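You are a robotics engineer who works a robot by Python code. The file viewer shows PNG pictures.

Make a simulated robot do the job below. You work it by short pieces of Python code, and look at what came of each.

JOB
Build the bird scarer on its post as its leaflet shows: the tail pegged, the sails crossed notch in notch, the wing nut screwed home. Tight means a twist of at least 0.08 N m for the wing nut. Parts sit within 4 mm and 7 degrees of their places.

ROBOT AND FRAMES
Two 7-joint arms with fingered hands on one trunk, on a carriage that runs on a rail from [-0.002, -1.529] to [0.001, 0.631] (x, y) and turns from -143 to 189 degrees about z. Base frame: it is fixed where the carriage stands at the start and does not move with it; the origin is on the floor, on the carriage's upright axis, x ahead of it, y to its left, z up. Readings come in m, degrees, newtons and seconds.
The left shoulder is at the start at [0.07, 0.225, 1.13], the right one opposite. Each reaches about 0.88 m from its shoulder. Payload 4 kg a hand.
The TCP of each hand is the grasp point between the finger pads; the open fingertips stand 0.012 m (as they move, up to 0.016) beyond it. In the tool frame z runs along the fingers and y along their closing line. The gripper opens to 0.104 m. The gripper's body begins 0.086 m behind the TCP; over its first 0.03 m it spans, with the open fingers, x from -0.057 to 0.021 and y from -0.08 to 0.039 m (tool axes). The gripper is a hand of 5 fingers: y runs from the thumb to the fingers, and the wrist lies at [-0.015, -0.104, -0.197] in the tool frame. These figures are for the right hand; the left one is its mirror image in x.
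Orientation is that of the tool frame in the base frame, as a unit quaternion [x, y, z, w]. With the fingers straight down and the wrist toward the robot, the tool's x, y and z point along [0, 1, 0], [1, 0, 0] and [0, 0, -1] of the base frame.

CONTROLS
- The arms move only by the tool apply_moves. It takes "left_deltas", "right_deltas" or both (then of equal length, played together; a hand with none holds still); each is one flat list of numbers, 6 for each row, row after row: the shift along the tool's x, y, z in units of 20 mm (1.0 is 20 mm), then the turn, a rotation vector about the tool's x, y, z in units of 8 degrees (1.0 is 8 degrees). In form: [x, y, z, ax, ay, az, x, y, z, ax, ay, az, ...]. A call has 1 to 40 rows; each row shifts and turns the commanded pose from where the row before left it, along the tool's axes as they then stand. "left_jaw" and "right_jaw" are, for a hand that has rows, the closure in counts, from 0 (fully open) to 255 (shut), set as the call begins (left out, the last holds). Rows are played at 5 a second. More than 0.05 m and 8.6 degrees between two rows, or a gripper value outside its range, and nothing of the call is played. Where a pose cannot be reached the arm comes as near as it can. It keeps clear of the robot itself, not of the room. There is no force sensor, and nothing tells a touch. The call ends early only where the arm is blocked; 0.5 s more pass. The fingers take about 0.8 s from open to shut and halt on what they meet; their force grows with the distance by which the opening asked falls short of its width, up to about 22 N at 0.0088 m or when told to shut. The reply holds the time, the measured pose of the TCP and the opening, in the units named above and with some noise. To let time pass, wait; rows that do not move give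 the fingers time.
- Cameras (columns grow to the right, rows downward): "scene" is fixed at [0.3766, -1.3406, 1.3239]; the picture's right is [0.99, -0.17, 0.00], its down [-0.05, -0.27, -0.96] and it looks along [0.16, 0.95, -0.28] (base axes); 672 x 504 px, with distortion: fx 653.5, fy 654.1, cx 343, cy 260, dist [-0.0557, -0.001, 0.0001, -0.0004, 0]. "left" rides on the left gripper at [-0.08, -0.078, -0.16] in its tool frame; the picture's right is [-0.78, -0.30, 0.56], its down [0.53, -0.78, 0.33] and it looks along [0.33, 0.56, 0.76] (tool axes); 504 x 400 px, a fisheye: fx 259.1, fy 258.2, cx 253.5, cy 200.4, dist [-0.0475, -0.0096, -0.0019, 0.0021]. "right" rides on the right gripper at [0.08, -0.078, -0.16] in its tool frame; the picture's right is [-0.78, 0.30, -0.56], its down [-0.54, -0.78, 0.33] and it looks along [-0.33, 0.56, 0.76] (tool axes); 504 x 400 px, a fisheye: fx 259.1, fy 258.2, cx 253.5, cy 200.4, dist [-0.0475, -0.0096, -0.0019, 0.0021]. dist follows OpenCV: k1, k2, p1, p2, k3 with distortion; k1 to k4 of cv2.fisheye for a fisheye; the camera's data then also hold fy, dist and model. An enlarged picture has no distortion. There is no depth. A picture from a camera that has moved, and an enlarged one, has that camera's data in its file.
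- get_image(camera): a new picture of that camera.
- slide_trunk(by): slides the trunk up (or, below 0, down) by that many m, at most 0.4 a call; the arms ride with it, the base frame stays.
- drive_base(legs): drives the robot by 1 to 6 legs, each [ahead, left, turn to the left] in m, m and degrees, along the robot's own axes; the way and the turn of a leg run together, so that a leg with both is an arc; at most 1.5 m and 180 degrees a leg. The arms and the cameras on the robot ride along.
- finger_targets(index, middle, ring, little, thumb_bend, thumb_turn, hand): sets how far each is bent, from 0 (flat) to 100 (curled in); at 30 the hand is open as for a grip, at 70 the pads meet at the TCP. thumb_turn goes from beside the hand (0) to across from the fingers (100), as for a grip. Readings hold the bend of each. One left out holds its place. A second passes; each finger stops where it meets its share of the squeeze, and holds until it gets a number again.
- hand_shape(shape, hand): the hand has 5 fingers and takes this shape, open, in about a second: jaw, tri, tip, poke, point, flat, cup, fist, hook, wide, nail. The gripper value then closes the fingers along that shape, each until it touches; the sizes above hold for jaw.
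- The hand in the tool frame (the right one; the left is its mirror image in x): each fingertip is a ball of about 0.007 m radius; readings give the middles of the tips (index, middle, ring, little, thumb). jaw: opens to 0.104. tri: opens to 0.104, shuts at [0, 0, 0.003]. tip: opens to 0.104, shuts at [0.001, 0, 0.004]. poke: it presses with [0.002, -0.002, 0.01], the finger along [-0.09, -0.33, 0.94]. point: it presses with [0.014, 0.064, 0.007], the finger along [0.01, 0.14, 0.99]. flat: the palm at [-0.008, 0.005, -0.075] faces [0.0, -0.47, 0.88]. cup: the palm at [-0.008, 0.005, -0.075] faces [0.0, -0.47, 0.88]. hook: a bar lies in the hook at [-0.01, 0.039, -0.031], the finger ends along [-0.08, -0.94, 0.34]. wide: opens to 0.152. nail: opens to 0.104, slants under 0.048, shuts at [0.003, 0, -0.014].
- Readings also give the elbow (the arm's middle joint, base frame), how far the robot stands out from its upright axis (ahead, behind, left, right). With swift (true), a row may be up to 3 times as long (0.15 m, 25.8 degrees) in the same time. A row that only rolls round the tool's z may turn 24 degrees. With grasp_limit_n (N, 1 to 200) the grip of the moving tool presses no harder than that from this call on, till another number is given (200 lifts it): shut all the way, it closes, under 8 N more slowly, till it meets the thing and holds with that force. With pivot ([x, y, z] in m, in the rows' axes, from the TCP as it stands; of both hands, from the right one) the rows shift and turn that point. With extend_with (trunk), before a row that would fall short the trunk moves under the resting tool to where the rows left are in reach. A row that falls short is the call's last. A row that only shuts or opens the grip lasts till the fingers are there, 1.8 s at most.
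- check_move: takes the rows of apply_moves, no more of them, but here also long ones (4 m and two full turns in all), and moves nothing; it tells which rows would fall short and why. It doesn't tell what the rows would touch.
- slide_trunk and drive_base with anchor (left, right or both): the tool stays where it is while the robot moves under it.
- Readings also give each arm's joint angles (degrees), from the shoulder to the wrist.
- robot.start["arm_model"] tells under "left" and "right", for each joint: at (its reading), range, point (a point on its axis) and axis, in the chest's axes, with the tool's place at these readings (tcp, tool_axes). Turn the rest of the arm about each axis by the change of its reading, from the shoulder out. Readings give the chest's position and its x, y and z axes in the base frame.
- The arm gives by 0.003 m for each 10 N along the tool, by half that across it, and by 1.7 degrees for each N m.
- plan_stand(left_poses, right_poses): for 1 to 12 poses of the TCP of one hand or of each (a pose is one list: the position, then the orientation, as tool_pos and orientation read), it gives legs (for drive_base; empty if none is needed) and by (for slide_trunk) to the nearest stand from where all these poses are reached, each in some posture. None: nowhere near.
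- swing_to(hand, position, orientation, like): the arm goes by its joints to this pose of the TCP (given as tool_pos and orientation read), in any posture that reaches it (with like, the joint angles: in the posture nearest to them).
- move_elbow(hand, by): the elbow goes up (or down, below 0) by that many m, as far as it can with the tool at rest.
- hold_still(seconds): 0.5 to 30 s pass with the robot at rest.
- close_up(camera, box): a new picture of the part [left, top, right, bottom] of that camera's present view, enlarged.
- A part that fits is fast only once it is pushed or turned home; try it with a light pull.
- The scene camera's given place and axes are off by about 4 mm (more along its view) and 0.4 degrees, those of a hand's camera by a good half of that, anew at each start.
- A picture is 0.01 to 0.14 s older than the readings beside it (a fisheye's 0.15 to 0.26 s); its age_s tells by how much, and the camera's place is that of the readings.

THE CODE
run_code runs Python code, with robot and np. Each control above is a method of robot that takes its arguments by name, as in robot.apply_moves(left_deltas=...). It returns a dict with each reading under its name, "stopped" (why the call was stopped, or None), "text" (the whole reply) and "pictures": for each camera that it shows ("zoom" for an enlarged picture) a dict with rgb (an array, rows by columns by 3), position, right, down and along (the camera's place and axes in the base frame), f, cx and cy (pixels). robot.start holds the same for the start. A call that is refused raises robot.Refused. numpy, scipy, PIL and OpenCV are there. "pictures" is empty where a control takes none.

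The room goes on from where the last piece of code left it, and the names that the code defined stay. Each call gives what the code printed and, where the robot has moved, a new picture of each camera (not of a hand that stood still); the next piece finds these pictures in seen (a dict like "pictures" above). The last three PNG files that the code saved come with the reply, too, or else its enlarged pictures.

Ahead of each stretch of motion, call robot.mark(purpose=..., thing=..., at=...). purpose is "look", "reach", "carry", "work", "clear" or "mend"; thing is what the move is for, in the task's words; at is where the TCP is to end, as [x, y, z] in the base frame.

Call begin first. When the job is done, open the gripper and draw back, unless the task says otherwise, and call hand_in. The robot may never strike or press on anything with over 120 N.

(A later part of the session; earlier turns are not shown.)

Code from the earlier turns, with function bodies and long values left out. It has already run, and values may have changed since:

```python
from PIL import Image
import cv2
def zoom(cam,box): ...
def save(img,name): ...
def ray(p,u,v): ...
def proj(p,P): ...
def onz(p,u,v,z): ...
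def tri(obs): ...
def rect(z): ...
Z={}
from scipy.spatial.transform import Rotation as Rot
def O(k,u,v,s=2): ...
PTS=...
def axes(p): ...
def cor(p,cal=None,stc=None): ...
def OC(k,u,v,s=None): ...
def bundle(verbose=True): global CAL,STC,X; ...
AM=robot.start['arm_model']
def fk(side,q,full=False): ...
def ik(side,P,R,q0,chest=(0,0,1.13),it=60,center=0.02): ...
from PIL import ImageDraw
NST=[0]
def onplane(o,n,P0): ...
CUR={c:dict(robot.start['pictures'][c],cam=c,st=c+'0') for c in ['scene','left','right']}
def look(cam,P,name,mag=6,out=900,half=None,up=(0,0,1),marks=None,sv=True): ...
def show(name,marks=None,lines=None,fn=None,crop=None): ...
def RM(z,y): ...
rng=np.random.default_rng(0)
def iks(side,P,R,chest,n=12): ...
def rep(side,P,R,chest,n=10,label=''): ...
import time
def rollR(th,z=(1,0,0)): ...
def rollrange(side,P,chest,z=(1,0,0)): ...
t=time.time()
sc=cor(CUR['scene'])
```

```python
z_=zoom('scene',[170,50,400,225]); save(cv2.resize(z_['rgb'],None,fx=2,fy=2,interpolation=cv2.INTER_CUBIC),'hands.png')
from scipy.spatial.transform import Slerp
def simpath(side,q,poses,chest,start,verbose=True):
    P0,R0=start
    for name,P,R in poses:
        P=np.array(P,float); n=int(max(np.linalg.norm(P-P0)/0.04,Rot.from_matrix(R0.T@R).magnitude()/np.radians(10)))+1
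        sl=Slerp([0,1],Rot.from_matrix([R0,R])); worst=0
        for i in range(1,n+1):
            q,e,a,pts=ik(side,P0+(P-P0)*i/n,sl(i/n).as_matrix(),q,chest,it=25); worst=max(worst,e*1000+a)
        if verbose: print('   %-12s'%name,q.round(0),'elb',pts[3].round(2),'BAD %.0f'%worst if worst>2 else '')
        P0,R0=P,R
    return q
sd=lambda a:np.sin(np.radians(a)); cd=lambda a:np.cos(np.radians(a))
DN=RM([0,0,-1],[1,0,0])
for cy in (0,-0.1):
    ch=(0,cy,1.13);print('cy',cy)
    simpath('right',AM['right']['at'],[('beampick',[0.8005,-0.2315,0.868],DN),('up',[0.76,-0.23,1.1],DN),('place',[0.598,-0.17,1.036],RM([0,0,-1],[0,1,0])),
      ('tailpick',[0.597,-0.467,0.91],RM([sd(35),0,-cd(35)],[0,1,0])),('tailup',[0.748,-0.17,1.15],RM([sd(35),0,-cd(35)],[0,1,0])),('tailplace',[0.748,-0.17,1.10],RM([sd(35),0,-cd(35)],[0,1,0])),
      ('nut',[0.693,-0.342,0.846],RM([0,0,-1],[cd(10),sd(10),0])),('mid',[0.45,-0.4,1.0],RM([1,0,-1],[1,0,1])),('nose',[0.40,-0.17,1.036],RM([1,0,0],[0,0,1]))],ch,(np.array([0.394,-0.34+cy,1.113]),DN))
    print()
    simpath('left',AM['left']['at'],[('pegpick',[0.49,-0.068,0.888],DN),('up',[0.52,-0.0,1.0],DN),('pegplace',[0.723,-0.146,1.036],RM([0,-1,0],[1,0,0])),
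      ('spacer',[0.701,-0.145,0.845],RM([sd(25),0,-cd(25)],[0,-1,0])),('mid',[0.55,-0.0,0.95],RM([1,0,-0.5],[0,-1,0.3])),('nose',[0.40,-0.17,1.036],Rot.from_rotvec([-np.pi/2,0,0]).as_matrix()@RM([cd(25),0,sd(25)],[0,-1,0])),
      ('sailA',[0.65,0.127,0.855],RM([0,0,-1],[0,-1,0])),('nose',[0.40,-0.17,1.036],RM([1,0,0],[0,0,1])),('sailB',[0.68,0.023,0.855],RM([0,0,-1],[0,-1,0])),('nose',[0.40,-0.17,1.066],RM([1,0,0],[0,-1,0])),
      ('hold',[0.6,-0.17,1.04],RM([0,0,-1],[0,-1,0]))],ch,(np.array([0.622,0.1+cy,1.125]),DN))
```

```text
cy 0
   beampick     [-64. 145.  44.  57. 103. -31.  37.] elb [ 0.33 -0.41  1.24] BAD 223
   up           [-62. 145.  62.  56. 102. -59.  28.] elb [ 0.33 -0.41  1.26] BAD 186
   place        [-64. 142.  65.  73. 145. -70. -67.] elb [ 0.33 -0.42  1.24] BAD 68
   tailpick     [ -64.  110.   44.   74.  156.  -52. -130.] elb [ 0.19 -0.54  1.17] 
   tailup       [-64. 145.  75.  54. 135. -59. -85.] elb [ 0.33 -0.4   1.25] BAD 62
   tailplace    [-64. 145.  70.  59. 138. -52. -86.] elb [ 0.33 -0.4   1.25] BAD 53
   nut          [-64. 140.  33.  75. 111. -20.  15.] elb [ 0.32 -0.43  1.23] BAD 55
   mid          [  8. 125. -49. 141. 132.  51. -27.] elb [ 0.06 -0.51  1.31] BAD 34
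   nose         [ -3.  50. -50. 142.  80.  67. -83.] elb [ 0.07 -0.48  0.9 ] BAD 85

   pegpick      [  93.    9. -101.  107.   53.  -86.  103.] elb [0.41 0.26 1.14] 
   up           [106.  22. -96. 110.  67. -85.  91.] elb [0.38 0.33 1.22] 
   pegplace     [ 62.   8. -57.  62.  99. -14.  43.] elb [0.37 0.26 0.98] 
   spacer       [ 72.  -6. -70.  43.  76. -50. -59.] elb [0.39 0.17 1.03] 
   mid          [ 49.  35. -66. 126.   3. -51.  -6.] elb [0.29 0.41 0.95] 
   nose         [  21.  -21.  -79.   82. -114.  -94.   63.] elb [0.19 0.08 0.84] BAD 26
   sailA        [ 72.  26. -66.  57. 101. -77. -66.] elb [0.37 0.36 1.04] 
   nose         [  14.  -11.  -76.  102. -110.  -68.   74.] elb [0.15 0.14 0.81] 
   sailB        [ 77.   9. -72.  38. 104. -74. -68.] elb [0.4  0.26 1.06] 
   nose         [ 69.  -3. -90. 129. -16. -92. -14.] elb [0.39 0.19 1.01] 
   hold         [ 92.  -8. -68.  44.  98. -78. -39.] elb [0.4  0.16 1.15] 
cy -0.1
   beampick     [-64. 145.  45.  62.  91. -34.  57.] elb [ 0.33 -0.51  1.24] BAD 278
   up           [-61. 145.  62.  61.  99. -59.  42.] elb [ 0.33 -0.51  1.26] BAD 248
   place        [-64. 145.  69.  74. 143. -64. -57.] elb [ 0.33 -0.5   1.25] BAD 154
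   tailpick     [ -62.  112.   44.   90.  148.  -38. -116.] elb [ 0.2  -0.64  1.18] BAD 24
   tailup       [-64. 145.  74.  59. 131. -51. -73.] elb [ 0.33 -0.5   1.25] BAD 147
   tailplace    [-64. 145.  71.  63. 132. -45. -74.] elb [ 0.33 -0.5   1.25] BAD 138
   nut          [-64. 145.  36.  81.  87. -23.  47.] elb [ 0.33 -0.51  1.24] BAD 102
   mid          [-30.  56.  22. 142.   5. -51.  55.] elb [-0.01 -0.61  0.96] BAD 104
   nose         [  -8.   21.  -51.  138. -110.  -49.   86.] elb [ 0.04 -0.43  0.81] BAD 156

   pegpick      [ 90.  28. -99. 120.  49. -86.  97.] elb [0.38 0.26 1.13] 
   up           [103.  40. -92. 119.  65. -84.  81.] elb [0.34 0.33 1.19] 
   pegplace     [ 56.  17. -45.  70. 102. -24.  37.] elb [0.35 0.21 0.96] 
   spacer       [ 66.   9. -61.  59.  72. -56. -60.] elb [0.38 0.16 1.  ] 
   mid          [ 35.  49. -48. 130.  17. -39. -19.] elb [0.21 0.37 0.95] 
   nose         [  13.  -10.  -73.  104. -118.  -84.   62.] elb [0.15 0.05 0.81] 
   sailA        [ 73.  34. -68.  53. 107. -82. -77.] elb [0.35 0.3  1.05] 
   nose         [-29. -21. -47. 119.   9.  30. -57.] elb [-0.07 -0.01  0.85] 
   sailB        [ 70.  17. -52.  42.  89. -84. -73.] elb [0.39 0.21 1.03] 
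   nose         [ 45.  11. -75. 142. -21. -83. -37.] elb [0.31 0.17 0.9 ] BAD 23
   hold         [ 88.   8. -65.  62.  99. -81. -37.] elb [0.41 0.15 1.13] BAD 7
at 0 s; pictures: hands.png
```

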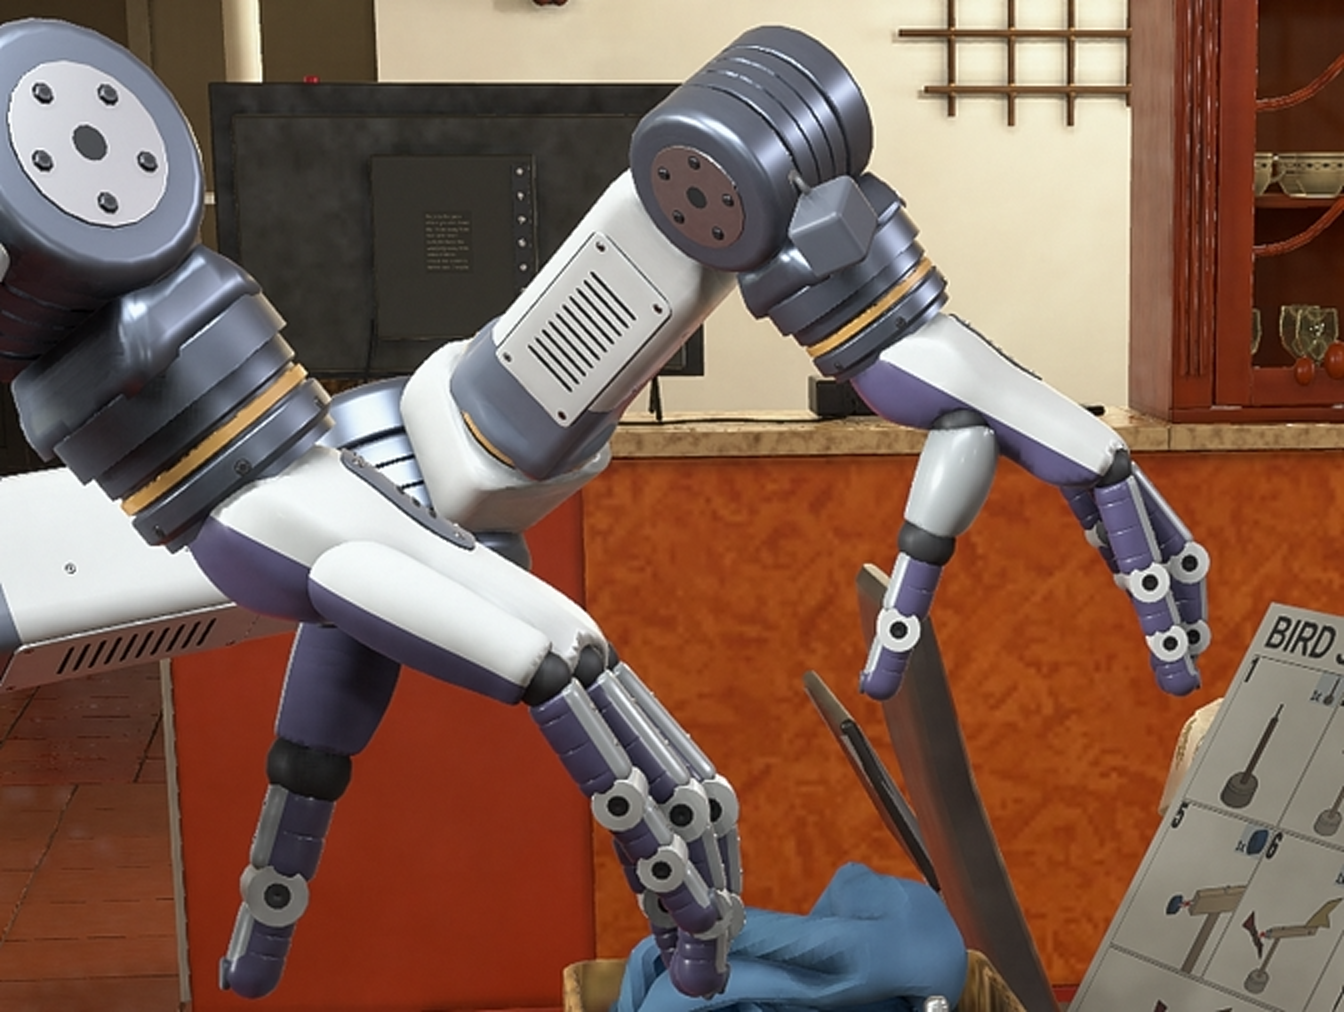

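```python
ST=dict(robot.start)
def meas(side,r=None):
    r=ST if r is None else r
    return np.array(r[side+'_tool_pos'],float),Rot.from_quat(r[side+'_orientation']).as_matrix()
CMD={s:meas(s) for s in ('left','right')}
CMD={'left':(CMD['left'][0],DN.copy()),'right':(CMD['right'][0],DN.copy())}
def dense(start,wps,v,w,blend):
    Ps=[np.array(start[0],float)]+[np.array(p,float) for p,_ in wps]; Rs=[start[1]]
    for _,R in wps: Rs.append(Rs[-1] if R is None else R)
    c=[max(np.linalg.norm(Ps[i+1]-Ps[i])/v,np.degrees(Rot.from_matrix(Rs[i].T@Rs[i+1]).magnitude())/w,1e-6) for i in range(len(wps))]
    s=np.concatenate([[0],np.cumsum(c)]); sl=Slerp(s,Rot.from_matrix(Rs)); Ps=np.array(Ps)
    def at(t):
        b=min(blend,t,s[-1]-t); ts=np.clip(t+np.linspace(-b,b,9),0,s[-1])
        return np.array([np.interp(ts,s,Ps[:,k]).mean() for k in range(3)]),sl(ts).mean().as_matrix()
    return s[-1],at
def ease(n):
    if n<=2: return np.arange(1,n+1)/n
    wt=np.ones(n); wt[0]=0.55; wt[-1]=0.4
    if n>5: wt[-2]=0.75
    return np.cumsum(wt)/wt.sum()
def need(L):
    n=max(1,int(np.ceil(L-1e-9)))
    while np.diff(np.concatenate([[0],ease(n)])).max()*L>1.0+1e-9: n+=1
    return n
def torows(start,poses):
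    P,R=start; rows=[]
    for P2,R2 in poses:
        rows+=list(R.T@(P2-P)/0.02)+list(np.degrees(Rot.from_matrix(R.T@R2).as_rotvec())/8); P,R=P2,R2
    return [float(x) for x in rows]
def plan(left=None,right=None,v=0.04,w=7.5,blend=1.2):
    D={s:dense(CMD[s],x,v,w,blend) for s,x in (('left',left),('right',right)) if x}
    n=max(need(d[0]) for d in D.values())
    return {s:[d[1](min(t*d[0],d[0])) for t in ease(n)] for s,d in D.items()}
def upd(r,sides=('left','right')):
    global ST
    ST=r; NST[0]+=1
    for c in ('left','right'):
        if c in r['pictures']: CUR[c]=dict(r['pictures'][c],cam=c,st=c+str(NST[0]))
def fresh(c):
    r=robot.get_image(camera=c); p=r['pictures'][c]
    if c!='scene':
        NST[0]+=1; CUR[c]=dict(p,cam=c,st=c+str(NST[0]))
    return p
def status(sides=('left','right')):
    for s in sides:
        P,R=meas(s); 
        print(s,'P',P,'dP mm',((P-CMD[s][0])*1000).round(1),'dR',np.degrees(Rot.from_matrix(R@CMD[s][1].T).as_rotvec()).round(1),'w',ST[s+'_gripper_width'],'q',np.round(ST[s+'_joint angles']),'elb',ST[s+'_elbow'])
    print('t',ST['t'],'chest',ST['chest position'],'stopped',ST['stopped'])
def check(pl):
    r=robot.check_move(**{s+'_deltas':torows(CMD[s],p) for s,p in pl.items()}); print(r['text'])
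def play(pl,lj=None,rj=None,quiet=False,**kw):
    n=len(next(iter(pl.values())))
    for i in range(0,n,40):
        a={s+'_deltas':torows(CMD[s],p[i:i+40]) for s,p in pl.items()}
        if lj is not None: a['left_jaw']=int(lj)
        if rj is not None: a['right_jaw']=int(rj)
        r=robot.apply_moves(**a,**kw); upd(r)
        for s,p in pl.items(): CMD[s]=p[i:i+40][-1]
        bad=r['stopped'] or any(np.linalg.norm(meas(s)[0]-CMD[s][0])>0.008 for s in pl)
        if bad:
            print(r['text'][:600]); status(); raise RuntimeError('stopped')
    if not quiet: status(pl.keys())
    return r
def go(left=None,right=None,lj=None,rj=None,v=0.04,w=7.5,blend=1.2,quiet=False,**kw):
    return play(plan(left,right,v,w,blend),lj,rj,quiet,**kw)
def grip(side,j,n=1,**kw):
    return play({side:[CMD[side]]*n},**{side[0]+'j':j},**kw)
J=lambda wd:int(round(255*(1-wd/0.104)))
BEAMG=np.array([0.8005,-0.2315,0.866])
robot.mark(purpose='reach',thing='beam',at=list(BEAMG))
r=robot.hand_shape(shape='tri',hand='right'); upd(r)
r=robot.hand_shape(shape='tri',hand='left'); upd(r)
print(r['text'])
pl=plan(right=[([0.62,-0.31,1.08],DN),([0.79,-0.24,0.99],DN),(BEAMG+[0,0,0.06],DN)],left=[([0.52,0.0,1.03],DN),([0.4905,-0.0676,0.94],DN)])
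check(pl)
```

```text
t: 1.8
left_tool_pos: [0.6223, 0.1005, 1.125]
left_orientation: [0.707, 0.707, 0.0, 0.0]
left_gripper_width: 0.1018
left_shape: tri
left_bend: [31.0, 30.0, 92.0, 92.0, 30.0, 97.0]
left_fingertips: [[-0.0092, 0.0586, 0.003], [0.0091, 0.0584, 0.0041], [0.024, -0.0081, -0.0495], [0.0365, -0.0083, -0.056], [0.0002, -0.0588, 0.0025]]
left_joint angles: [95.3, 26.5, -63.6, 89.1, 61.4, -99.2, 53.6]
left_elbow: [0.3806, 0.3608, 1.169]
right_tool_pos: [0.3941, -0.3404, 1.1129]
right_orientation: [0.707, 0.708, 0.0, -0.001]
right_gripper_width: 0.1021
right_shape: tri
right_bend: [31.0, 30.0, 95.0, 96.0, 30.0, 97.0]
right_fingertips: [[0.0091, 0.0581, 0.003], [-0.0091, 0.0588, 0.0033], [-0.025, -0.0065, -0.0558], [-0.0369, -0.0079, -0.062], [0.0003, -0.0596, 0.0027]]
right_joint angles: [20.5, 102.3, 13.0, 130.6, 96.6, -79.4, 43.1]
right_elbow: [0.0611, -0.556, 1.2119]
trunk travel left (down, up): [-0.625, 0.315]
robot x, y, heading: [0.0006, -0.0001, 0.0]
stands out: [0.697, 0.228, 0.851, 1.749]
chest position: [0.0011, 0.0007, 1.13]
chest axes: [[1.0, 0.0, 0.0], [0.0, 1.0, 0.0], [0.0, 0.0, 1.0]]
right hand would fall short: row 11, 12, 13, 14 (row 11: joint 1, 2 at its end (1 is at the shoulder); short by 0.033 m and 0.0 degrees; another posture of the arm reaches the last pose; with extend_with the robot looks for a place from which the rows are in reach)
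left fingertips at the last pose, as now bent (base frame): [[0.547, -0.077, 0.938], [0.548, -0.059, 0.937], [0.481, -0.043, 0.991], [0.48, -0.031, 0.997], [0.43, -0.068, 0.939]]
right fingertips at the last pose, as now bent (base frame): [[0.858, -0.222, 0.923], [0.859, -0.24, 0.922], [0.793, -0.256, 0.981], [0.791, -0.268, 0.988], [0.74, -0.231, 0.924]]
at 2 s; pictures: scene
```

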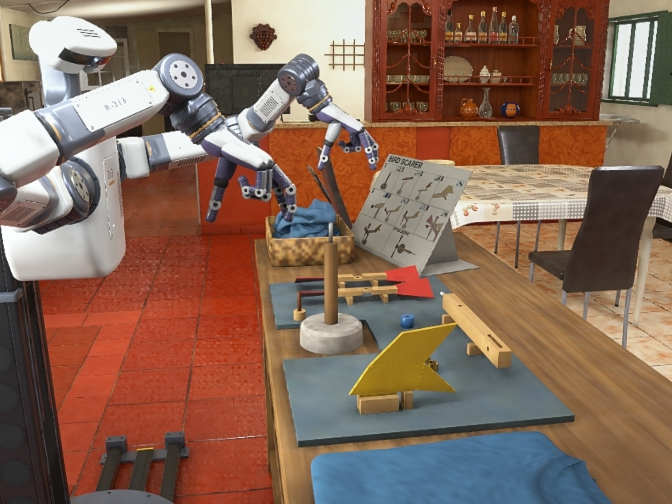

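```python
def armpts(side,q,chest=(0,0,1.13)):
    P,R,pts,_=fk(side,q,True); ch=np.array(chest); sx=1 if side=='right' else -1
    P=P+ch;pts=pts+ch
    out=[(pts[1]+(pts[3]-pts[1])*t,0.055) for t in np.linspace(0,1,8)]+[(pts[3]+(pts[5]-pts[3])*t,0.048) for t in np.linspace(0,1,10)]
    for l,rad in [((-0.015,-0.07,-0.15),0.045),((-0.015,-0.03,-0.11),0.04),((-0.015,0.01,-0.08),0.04),((0,0.05,-0.04),0.025),((0,0.04,0),0.02),((0,-0.04,0),0.02),((0,-0.04,-0.05),0.02),((0.08,-0.078,-0.17),0.022)]:
        out.append((P+R@(np.array(l)*[sx,1,1]),rad))
    return P,R,out
def segd(p,a,b):
    a=np.array(a);b=np.array(b);t=np.clip((p-a)@(b-a)/((b-a)@(b-a)),0,1);return np.linalg.norm(p-a-t*(b-a))
OBS={'post':([0.543,-0.17,0.86],[0.543,-0.17,1.059],0.013),'tail':([0.6,-0.467,0.955],[0.69,-0.467,0.966],0.003)}
def clear(side,q,chest=(0,0,1.13),obs=None):
    P,R,o=armpts(side,q,chest)
    return {k:round(min(segd(p,a,b)-r-rr for p,r in o),3) for k,(a,b,rr) in (obs or OBS).items()}
PT=np.array([0.8005,-0.2315,0.96])
q1,e,a,pts=ik('right',PT,DN,[88,26,-85,48,75,-55,20]); print(q1,e,a,pts[3])
q0=np.array(ST['right_joint angles'])
for t in np.linspace(0,1,11):
    q=q0+(q1-q0)*t; P,R,o=armpts('right',q); print(P,R[:,2],clear('right',q))
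```

```text
[ 89.8478  23.0992 -82.6844  43.9509  70.5741 -60.4941  23.7608] 6.5173831776898125e-06 0.0010746995204536432 [ 0.3906 -0.3401  1.1316]
[ 0.3941 -0.3401  1.1131] [ 0.0003  0.0007 -1.    ] {'post': np.float64(0.176), 'tail': np.float64(0.239)}
[ 0.4355 -0.3687  1.1092] [ 0.0391  0.1772 -0.9834] {'post': np.float64(0.186), 'tail': np.float64(0.198)}
[ 0.4789 -0.3903  1.0912] [ 0.0613  0.3203 -0.9453] {'post': np.float64(0.196), 'tail': np.float64(0.152)}
[ 0.5246 -0.3987  1.0623] [ 0.0619  0.4263 -0.9025] {'post': np.float64(0.197), 'tail': np.float64(0.106)}
[ 0.5717 -0.3912  1.0277] [ 0.0415  0.4932 -0.8689] {'post': np.float64(0.182), 'tail': np.float64(0.075)}
[ 0.6177 -0.3689  0.9928] [ 0.0058  0.5194 -0.8545] {'post': np.float64(0.164), 'tail': np.float64(0.06)}
[ 0.6606 -0.3365  0.9621] [-0.0358  0.503  -0.8636] {'post': np.float64(0.147), 'tail': np.float64(0.053)}
[ 0.6994 -0.3006  0.9395] [-0.0704  0.4416 -0.8944] {'post': np.float64(0.14), 'tail': np.float64(0.082)}
[ 0.7345 -0.2682  0.9286] [-0.0836  0.3347 -0.9386] {'post': np.float64(0.132), 'tail': np.float64(0.121)}
[ 0.7678 -0.2445  0.9336] [-0.0627  0.1848 -0.9808] {'post': np.float64(0.107), 'tail': np.float64(0.167)}
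[ 0.8005 -0.2315  0.96  ] [ 0.  0. -1.] {'post': np.float64(0.087), 'tail': np.float64(0.212)}
at 2 s; pictures: none, as the robot has not moved
```

```python
def swing(side,P,R,like):
    r=robot.swing_to(hand=side,position=[float(x) for x in P],orientation=[float(x) for x in Rot.from_matrix(R).as_quat()],like=[float(x) for x in like]); upd(r)
    CMD[side]=(np.array(P,float),R.copy()); status([side]); return r
PT=np.array([0.8005,-0.2315,0.98])
q1,e,a,pts=ik('right',PT,DN,[90,24,-85,44,72,-60,24])
robot.mark(purpose='reach',thing='beam',at=list(BEAMG))
r=swing('right',PT,DN,q1)
```

```text
right P [ 0.8005 -0.2314  0.9805] dP mm [0.  0.1 0.5] dR [-0.2  0.  -0.1] w 0.1021 q [ 89.  22. -76.  43.  66. -64.  22.] elb [0.3928, -0.3372, 1.1341]
t 5.2 chest [-0.0011, 0.0009, 1.1322] stopped None
at 5 s; pictures: scene, right
```

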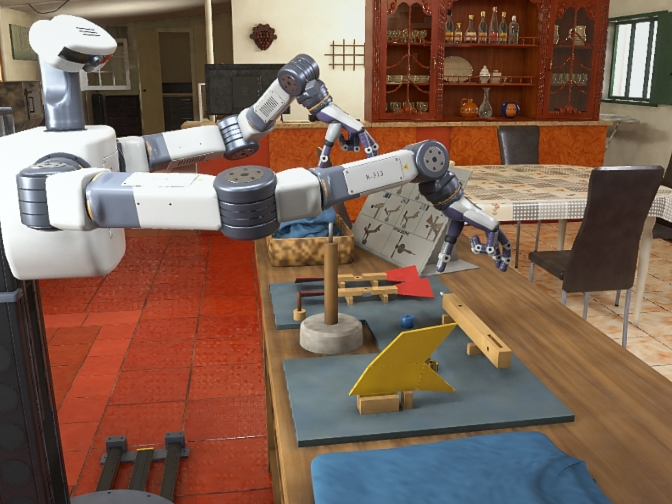

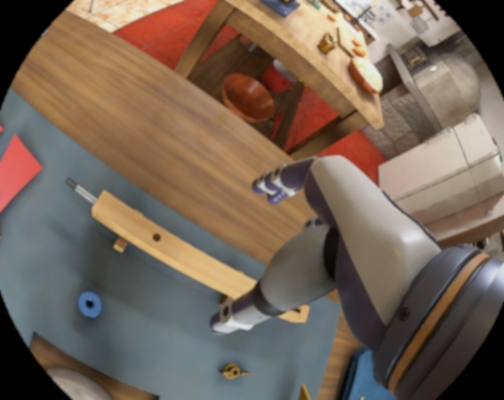

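```python
look('right',[0.8,-0.12,0.88],'r1a',mag=4,marks=[X[k] for k in ('beam_hole','beam_fl','beam_fr','beam_flb','axle_tip')])
look('right',X['spacer'],'r1b',mag=7,marks=[X['spacer']])
look('right',[0.74,-0.36,0.86],'r1c',mag=4,marks=[X[k] for k in ('nut','beam_bl','beam_br','beam_blb')])
```

```text
at 5 s; pictures: r1a.png, r1b.png, r1c.png
```

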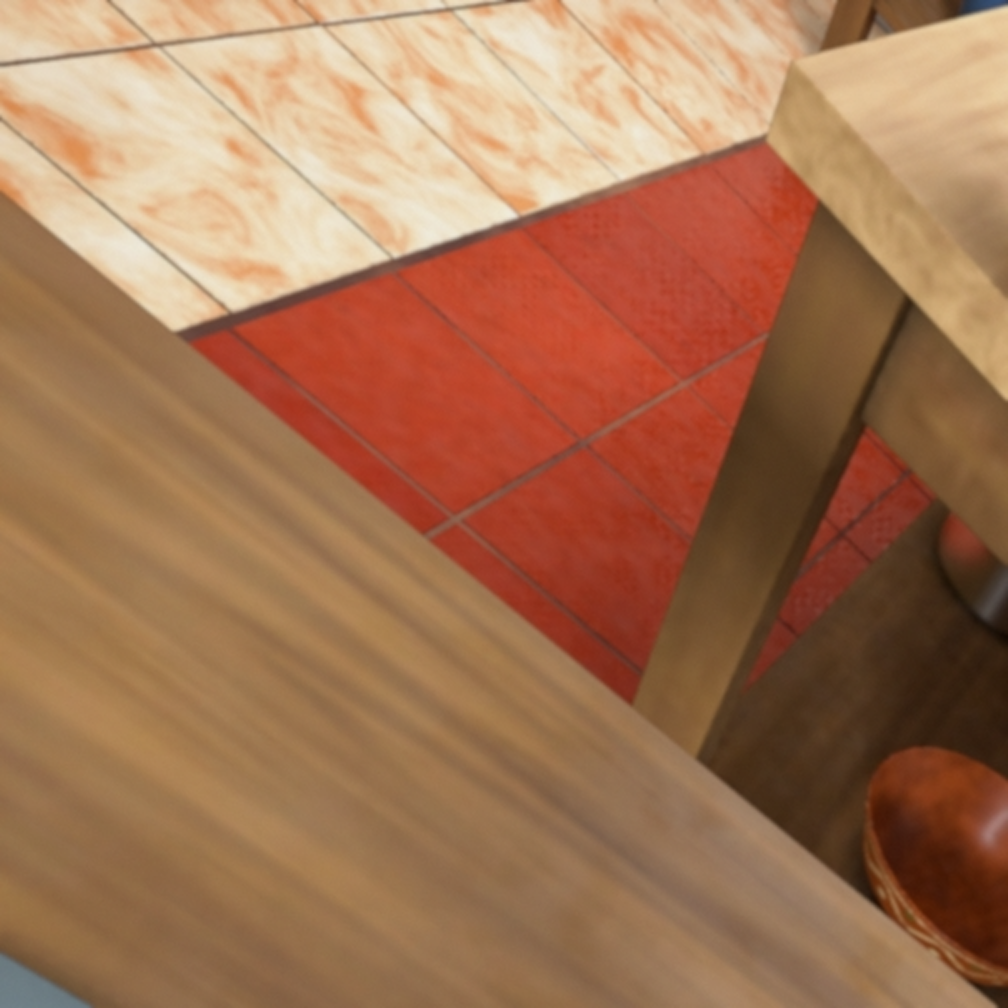

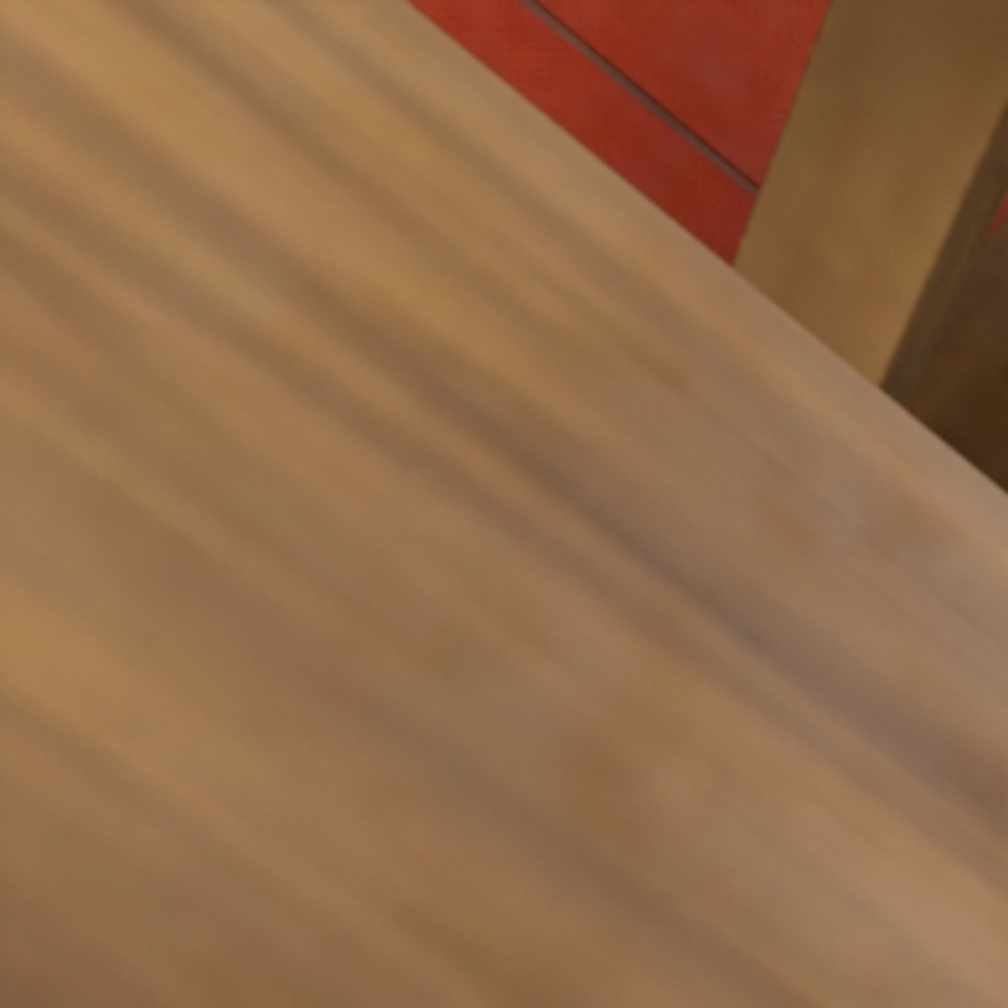

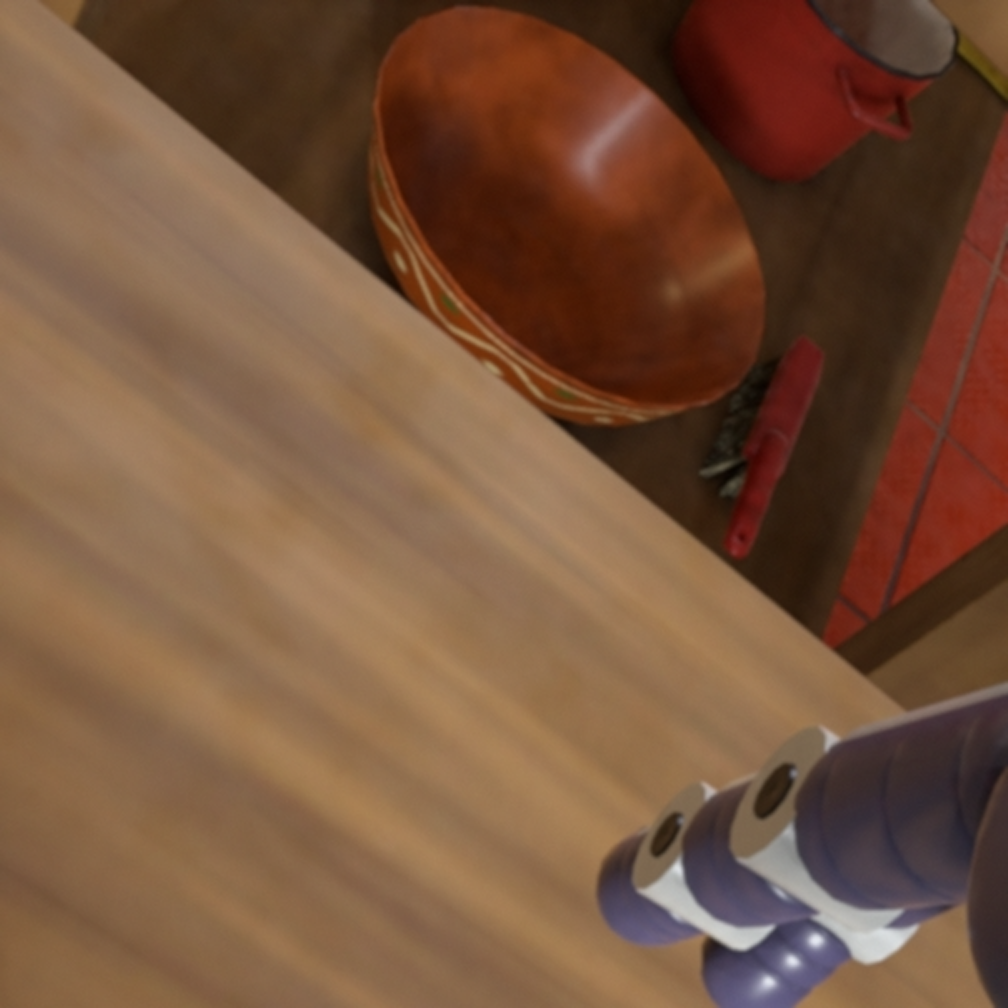

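```python
DIRTY={'left':True,'right':True}
def upd(r,sides=None):
    global ST
    ST=r; DIRTY['left']=DIRTY['right']=True
_look=look
def look(cam,P,name,**kw):
    if cam!='scene' and DIRTY[cam]: fresh(cam); DIRTY[cam]=False
    return _look(cam,np.array(P,float),name,**kw)
look('right',[0.8,-0.12,0.88],'r1a',mag=4,marks=[X[k] for k in ('beam_hole','beam_fl','beam_fr','beam_flb','axle_tip')])
look('right',X['spacer'],'r1b',mag=7,marks=[X['spacer']])
look('right',[0.74,-0.36,0.86],'r1c',mag=4,marks=[X[k] for k in ('nut','beam_bl','beam_br','beam_blb')])
print(CUR['right']['position'],Z['r1a']['position'],Z['r1b']['position'],CUR['right']['along'],Z['r1a']['along'],Z['r1b']['along'])
```

```text
[ 0.723  -0.1507  1.1405] [ 0.723  -0.1507  1.1405] [ 0.723  -0.1507  1.1405] [ 0.5551 -0.3359 -0.7609] [ 0.5551 -0.3359 -0.7609] [ 0.5551 -0.3359 -0.7609]
at 5 s; pictures: r1a.png, r1b.png, r1c.png
```

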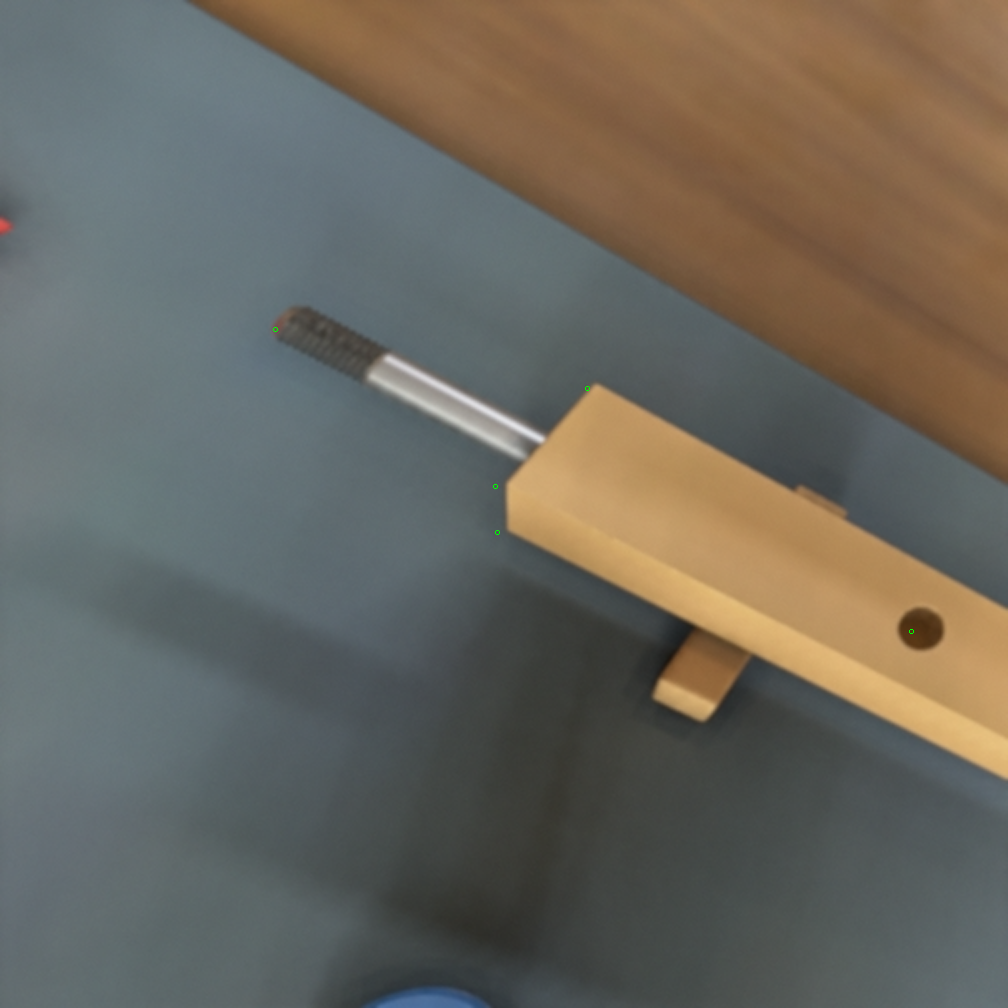

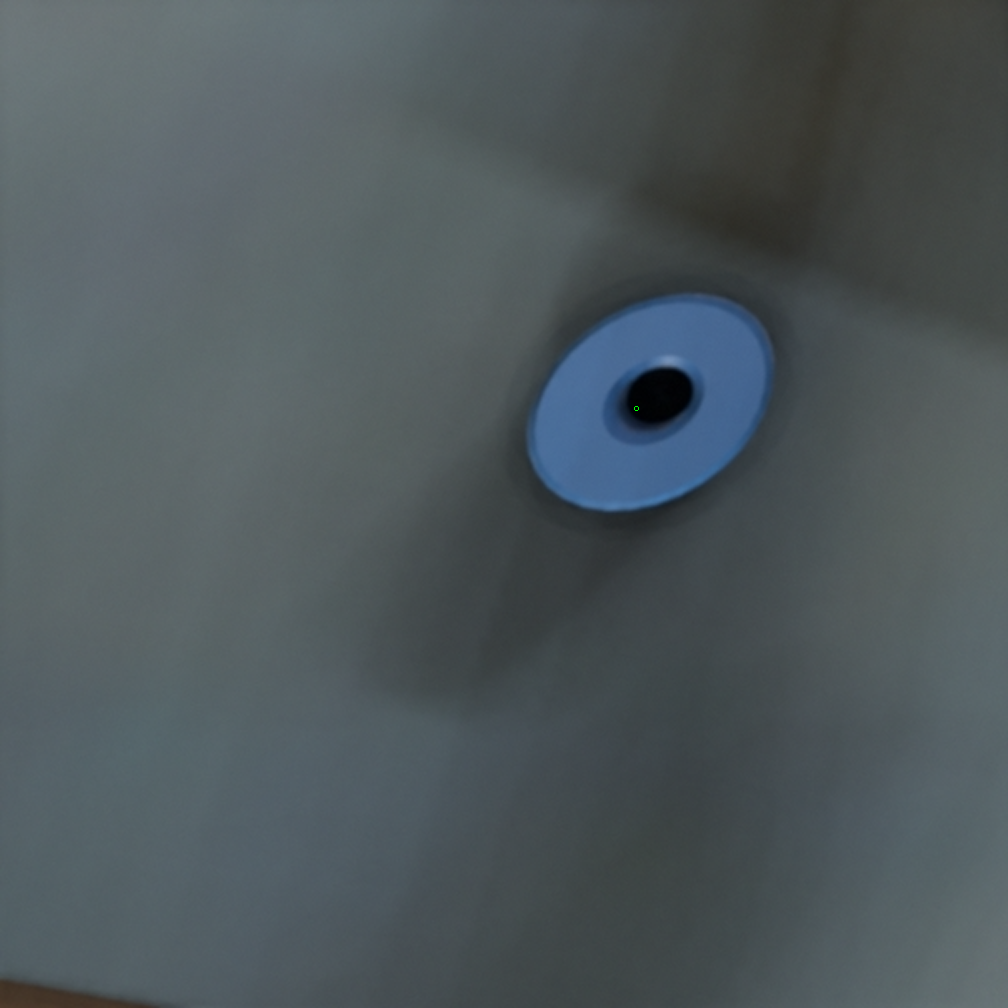

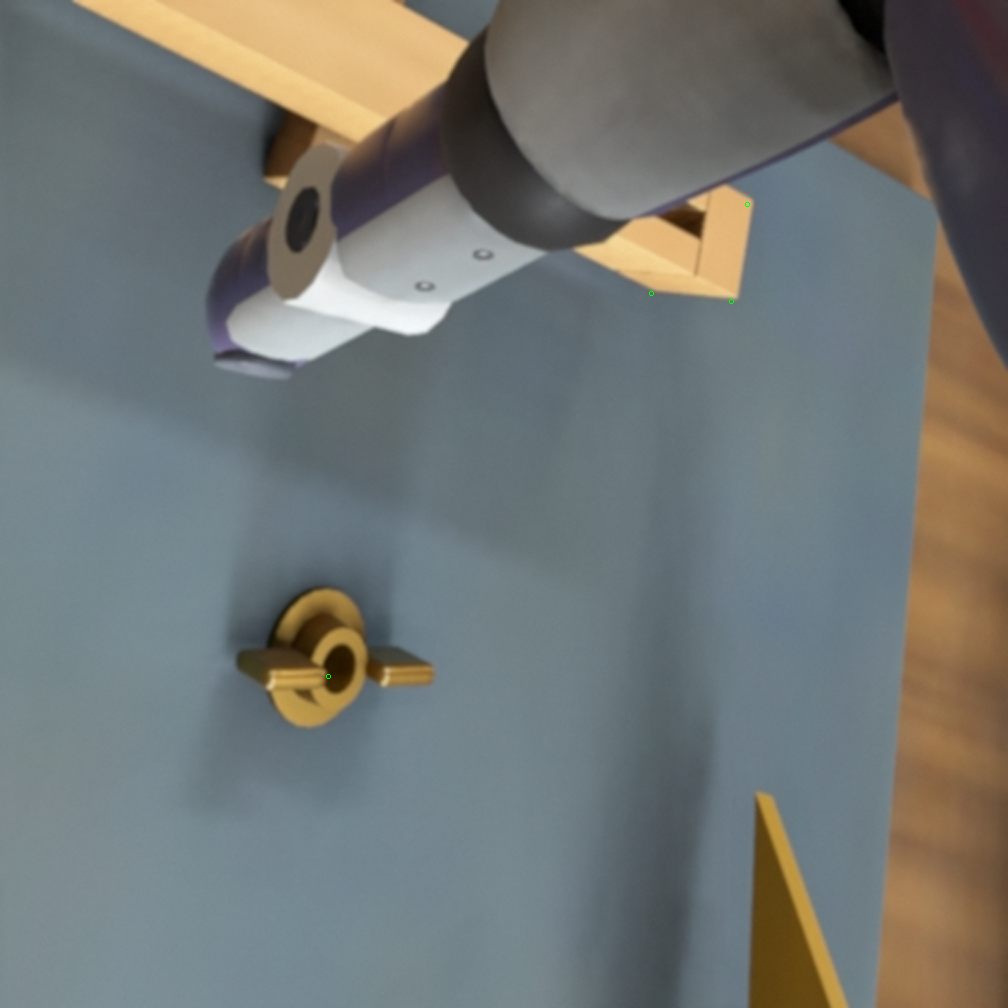

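```python
for n,o in dict(beam_hole=('r1a',920.5,629),beam_fl=('r1a',506,484),beam_fr=('r1a',596,383),beam_flb=('r1a',507,530),spacer=('r1b',654,400),nut=('r1c',340,668),beam_bl=('r1c',738,298),beam_br=('r1c',754,200)).items(): PTS[n].append(o)
PTS.pop('slot_fl'); PTS['nut']=[('s_nut',676,531),('r_nut',523,532),('r1c',340,668)]
PTS['tail_top']=[('s_tail',1190,57),('r1c',771,795)]
bundle()
for n in ('beam_hole','beam_bl','beam_br','beam_fl','beam_fr','spacer','nut','peg','pin_top','tail_top','tail_k','sailA','sailB'): print(n,X[n])
robot.mark(purpose='reach',thing='peg',at=[0.491,-0.068,0.89])
pl=plan(left=[([0.52,0.0,1.03],DN),(X['peg']+[0,0,0.045],DN)])
check(pl)
```

```text
res nut r1c [-2.2  2.8]
  res tail_top s_tail [-108.6    0.5]
  res tail_top r1c [ 2.5 -3.2]
cost 164.41850291017948
scene [-2.0254 -1.1913 -2.04  ] [ 0.009  -0.2268 -0.0682]
left [ 0.1027 -0.6762  1.0963] [ 0.1411 -0.0095  0.2279]
right [-0.328   0.1112 -0.311 ] [-0.0277 -0.0015 -0.0699]
beam_hole [ 0.801  -0.1772  0.8831]
beam_bl [ 0.7897 -0.4022  0.8829]
beam_br [ 0.813  -0.402   0.8829]
beam_fl [ 0.7892 -0.1027  0.8831]
beam_fr [ 0.8131 -0.1029  0.8831]
spacer [ 0.7022 -0.1454  0.8552]
nut [ 0.693  -0.3432  0.8453]
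peg [ 0.4913 -0.0676  0.893 ]
pin_top [ 0.5433 -0.17    1.0588]
tail_top [ 0.7042 -0.3823  0.9309]
tail_k [ 0.5572 -0.4701  0.906 ]
sailA [0.651  0.1274 0.8553]
sailB [0.6511 0.0225 0.8612]
every row is in reach
left fingertips at the last pose, as now bent (base frame): [[0.548, -0.076, 0.936], [0.549, -0.058, 0.935], [0.483, -0.042, 0.994], [0.481, -0.031, 1.001], [0.43, -0.067, 0.937]]
at 5 s; pictures: scene
```

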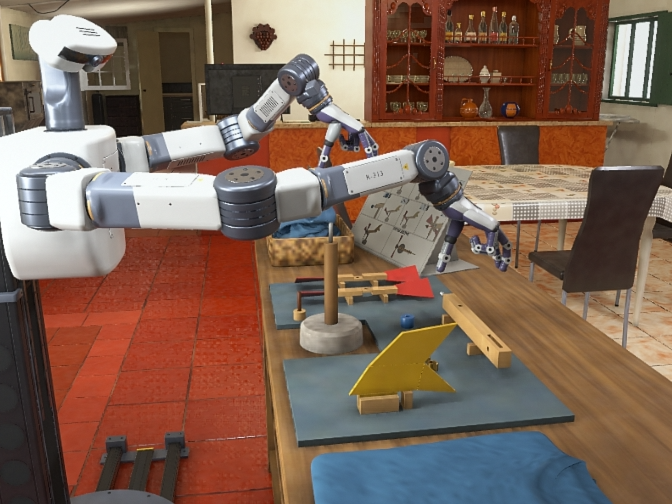

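```python
PTS.pop('tail_top'); PTS['tail_low']=[('s_tail',1186,738),('r1c',772,796)]
bundle()
for n in ('beam_hole','spacer','nut','peg','pin_top','tail_low','tail_k','tail_nose'): print(n,X[n])
go(left=[([0.52,0.0,1.03],DN),(X['peg']+[0,0,0.04],DN)],lj=J(0.035))
print(ST['left_fingertips'])
look('left',X['peg']-[0,0,0.0],'l1a',mag=4,marks=[X['peg'],X['peg']-[0,0,0.042]])
look('left',[0.65,0.07,0.86],'l1b',mag=4,marks=[X['sailA'],X['sailB']])
look('scene',X['peg']+[0,0,0.02],'s1',mag=6,marks=[X['peg']]+[meas('left')[0]+meas('left')[1]@np.array(t) for t in ST['left_fingertips']])
```

```text
cost 18.682859289533468
scene [-1.2796 -0.8348 -2.9873] [ 0.0267 -0.2521 -0.0648]
left [ 0.0209 -0.6982  0.9493] [ 0.1526 -0.007   0.2133]
right [-0.4573  0.2092 -0.5219] [-0.0101  0.0608 -0.044 ]
beam_hole [ 0.8013 -0.1774  0.8831]
spacer [ 0.7024 -0.1455  0.8552]
nut [ 0.6933 -0.3435  0.8453]
peg [ 0.4914 -0.0677  0.893 ]
pin_top [ 0.5435 -0.17    1.0588]
tail_low [ 0.6966 -0.4704  0.8514]
tail_k [ 0.5575 -0.4704  0.9059]
tail_nose [ 0.5274 -0.4706  0.8612]
left P [ 0.4899 -0.0669  0.9315] dP mm [-1.5  0.8 -1.5] dR [0. 0. 0.] w 0.0355 q [ 84.  10. -85. 108.  48. -99.  92.] elb [0.4037, 0.263, 1.0997]
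t 7.4 chest [0.0008, -0.0003, 1.1339] stopped None
[[-0.0093, 0.0253, 0.0042], [0.009, 0.0244, 0.0039], [0.0249, -0.0065, -0.055], [0.0362, -0.0095, -0.0623], [0.0004, -0.0254, 0.0027]]
at 7 s; pictures: scene, left, l1a.png, l1b.png, s1.png
```

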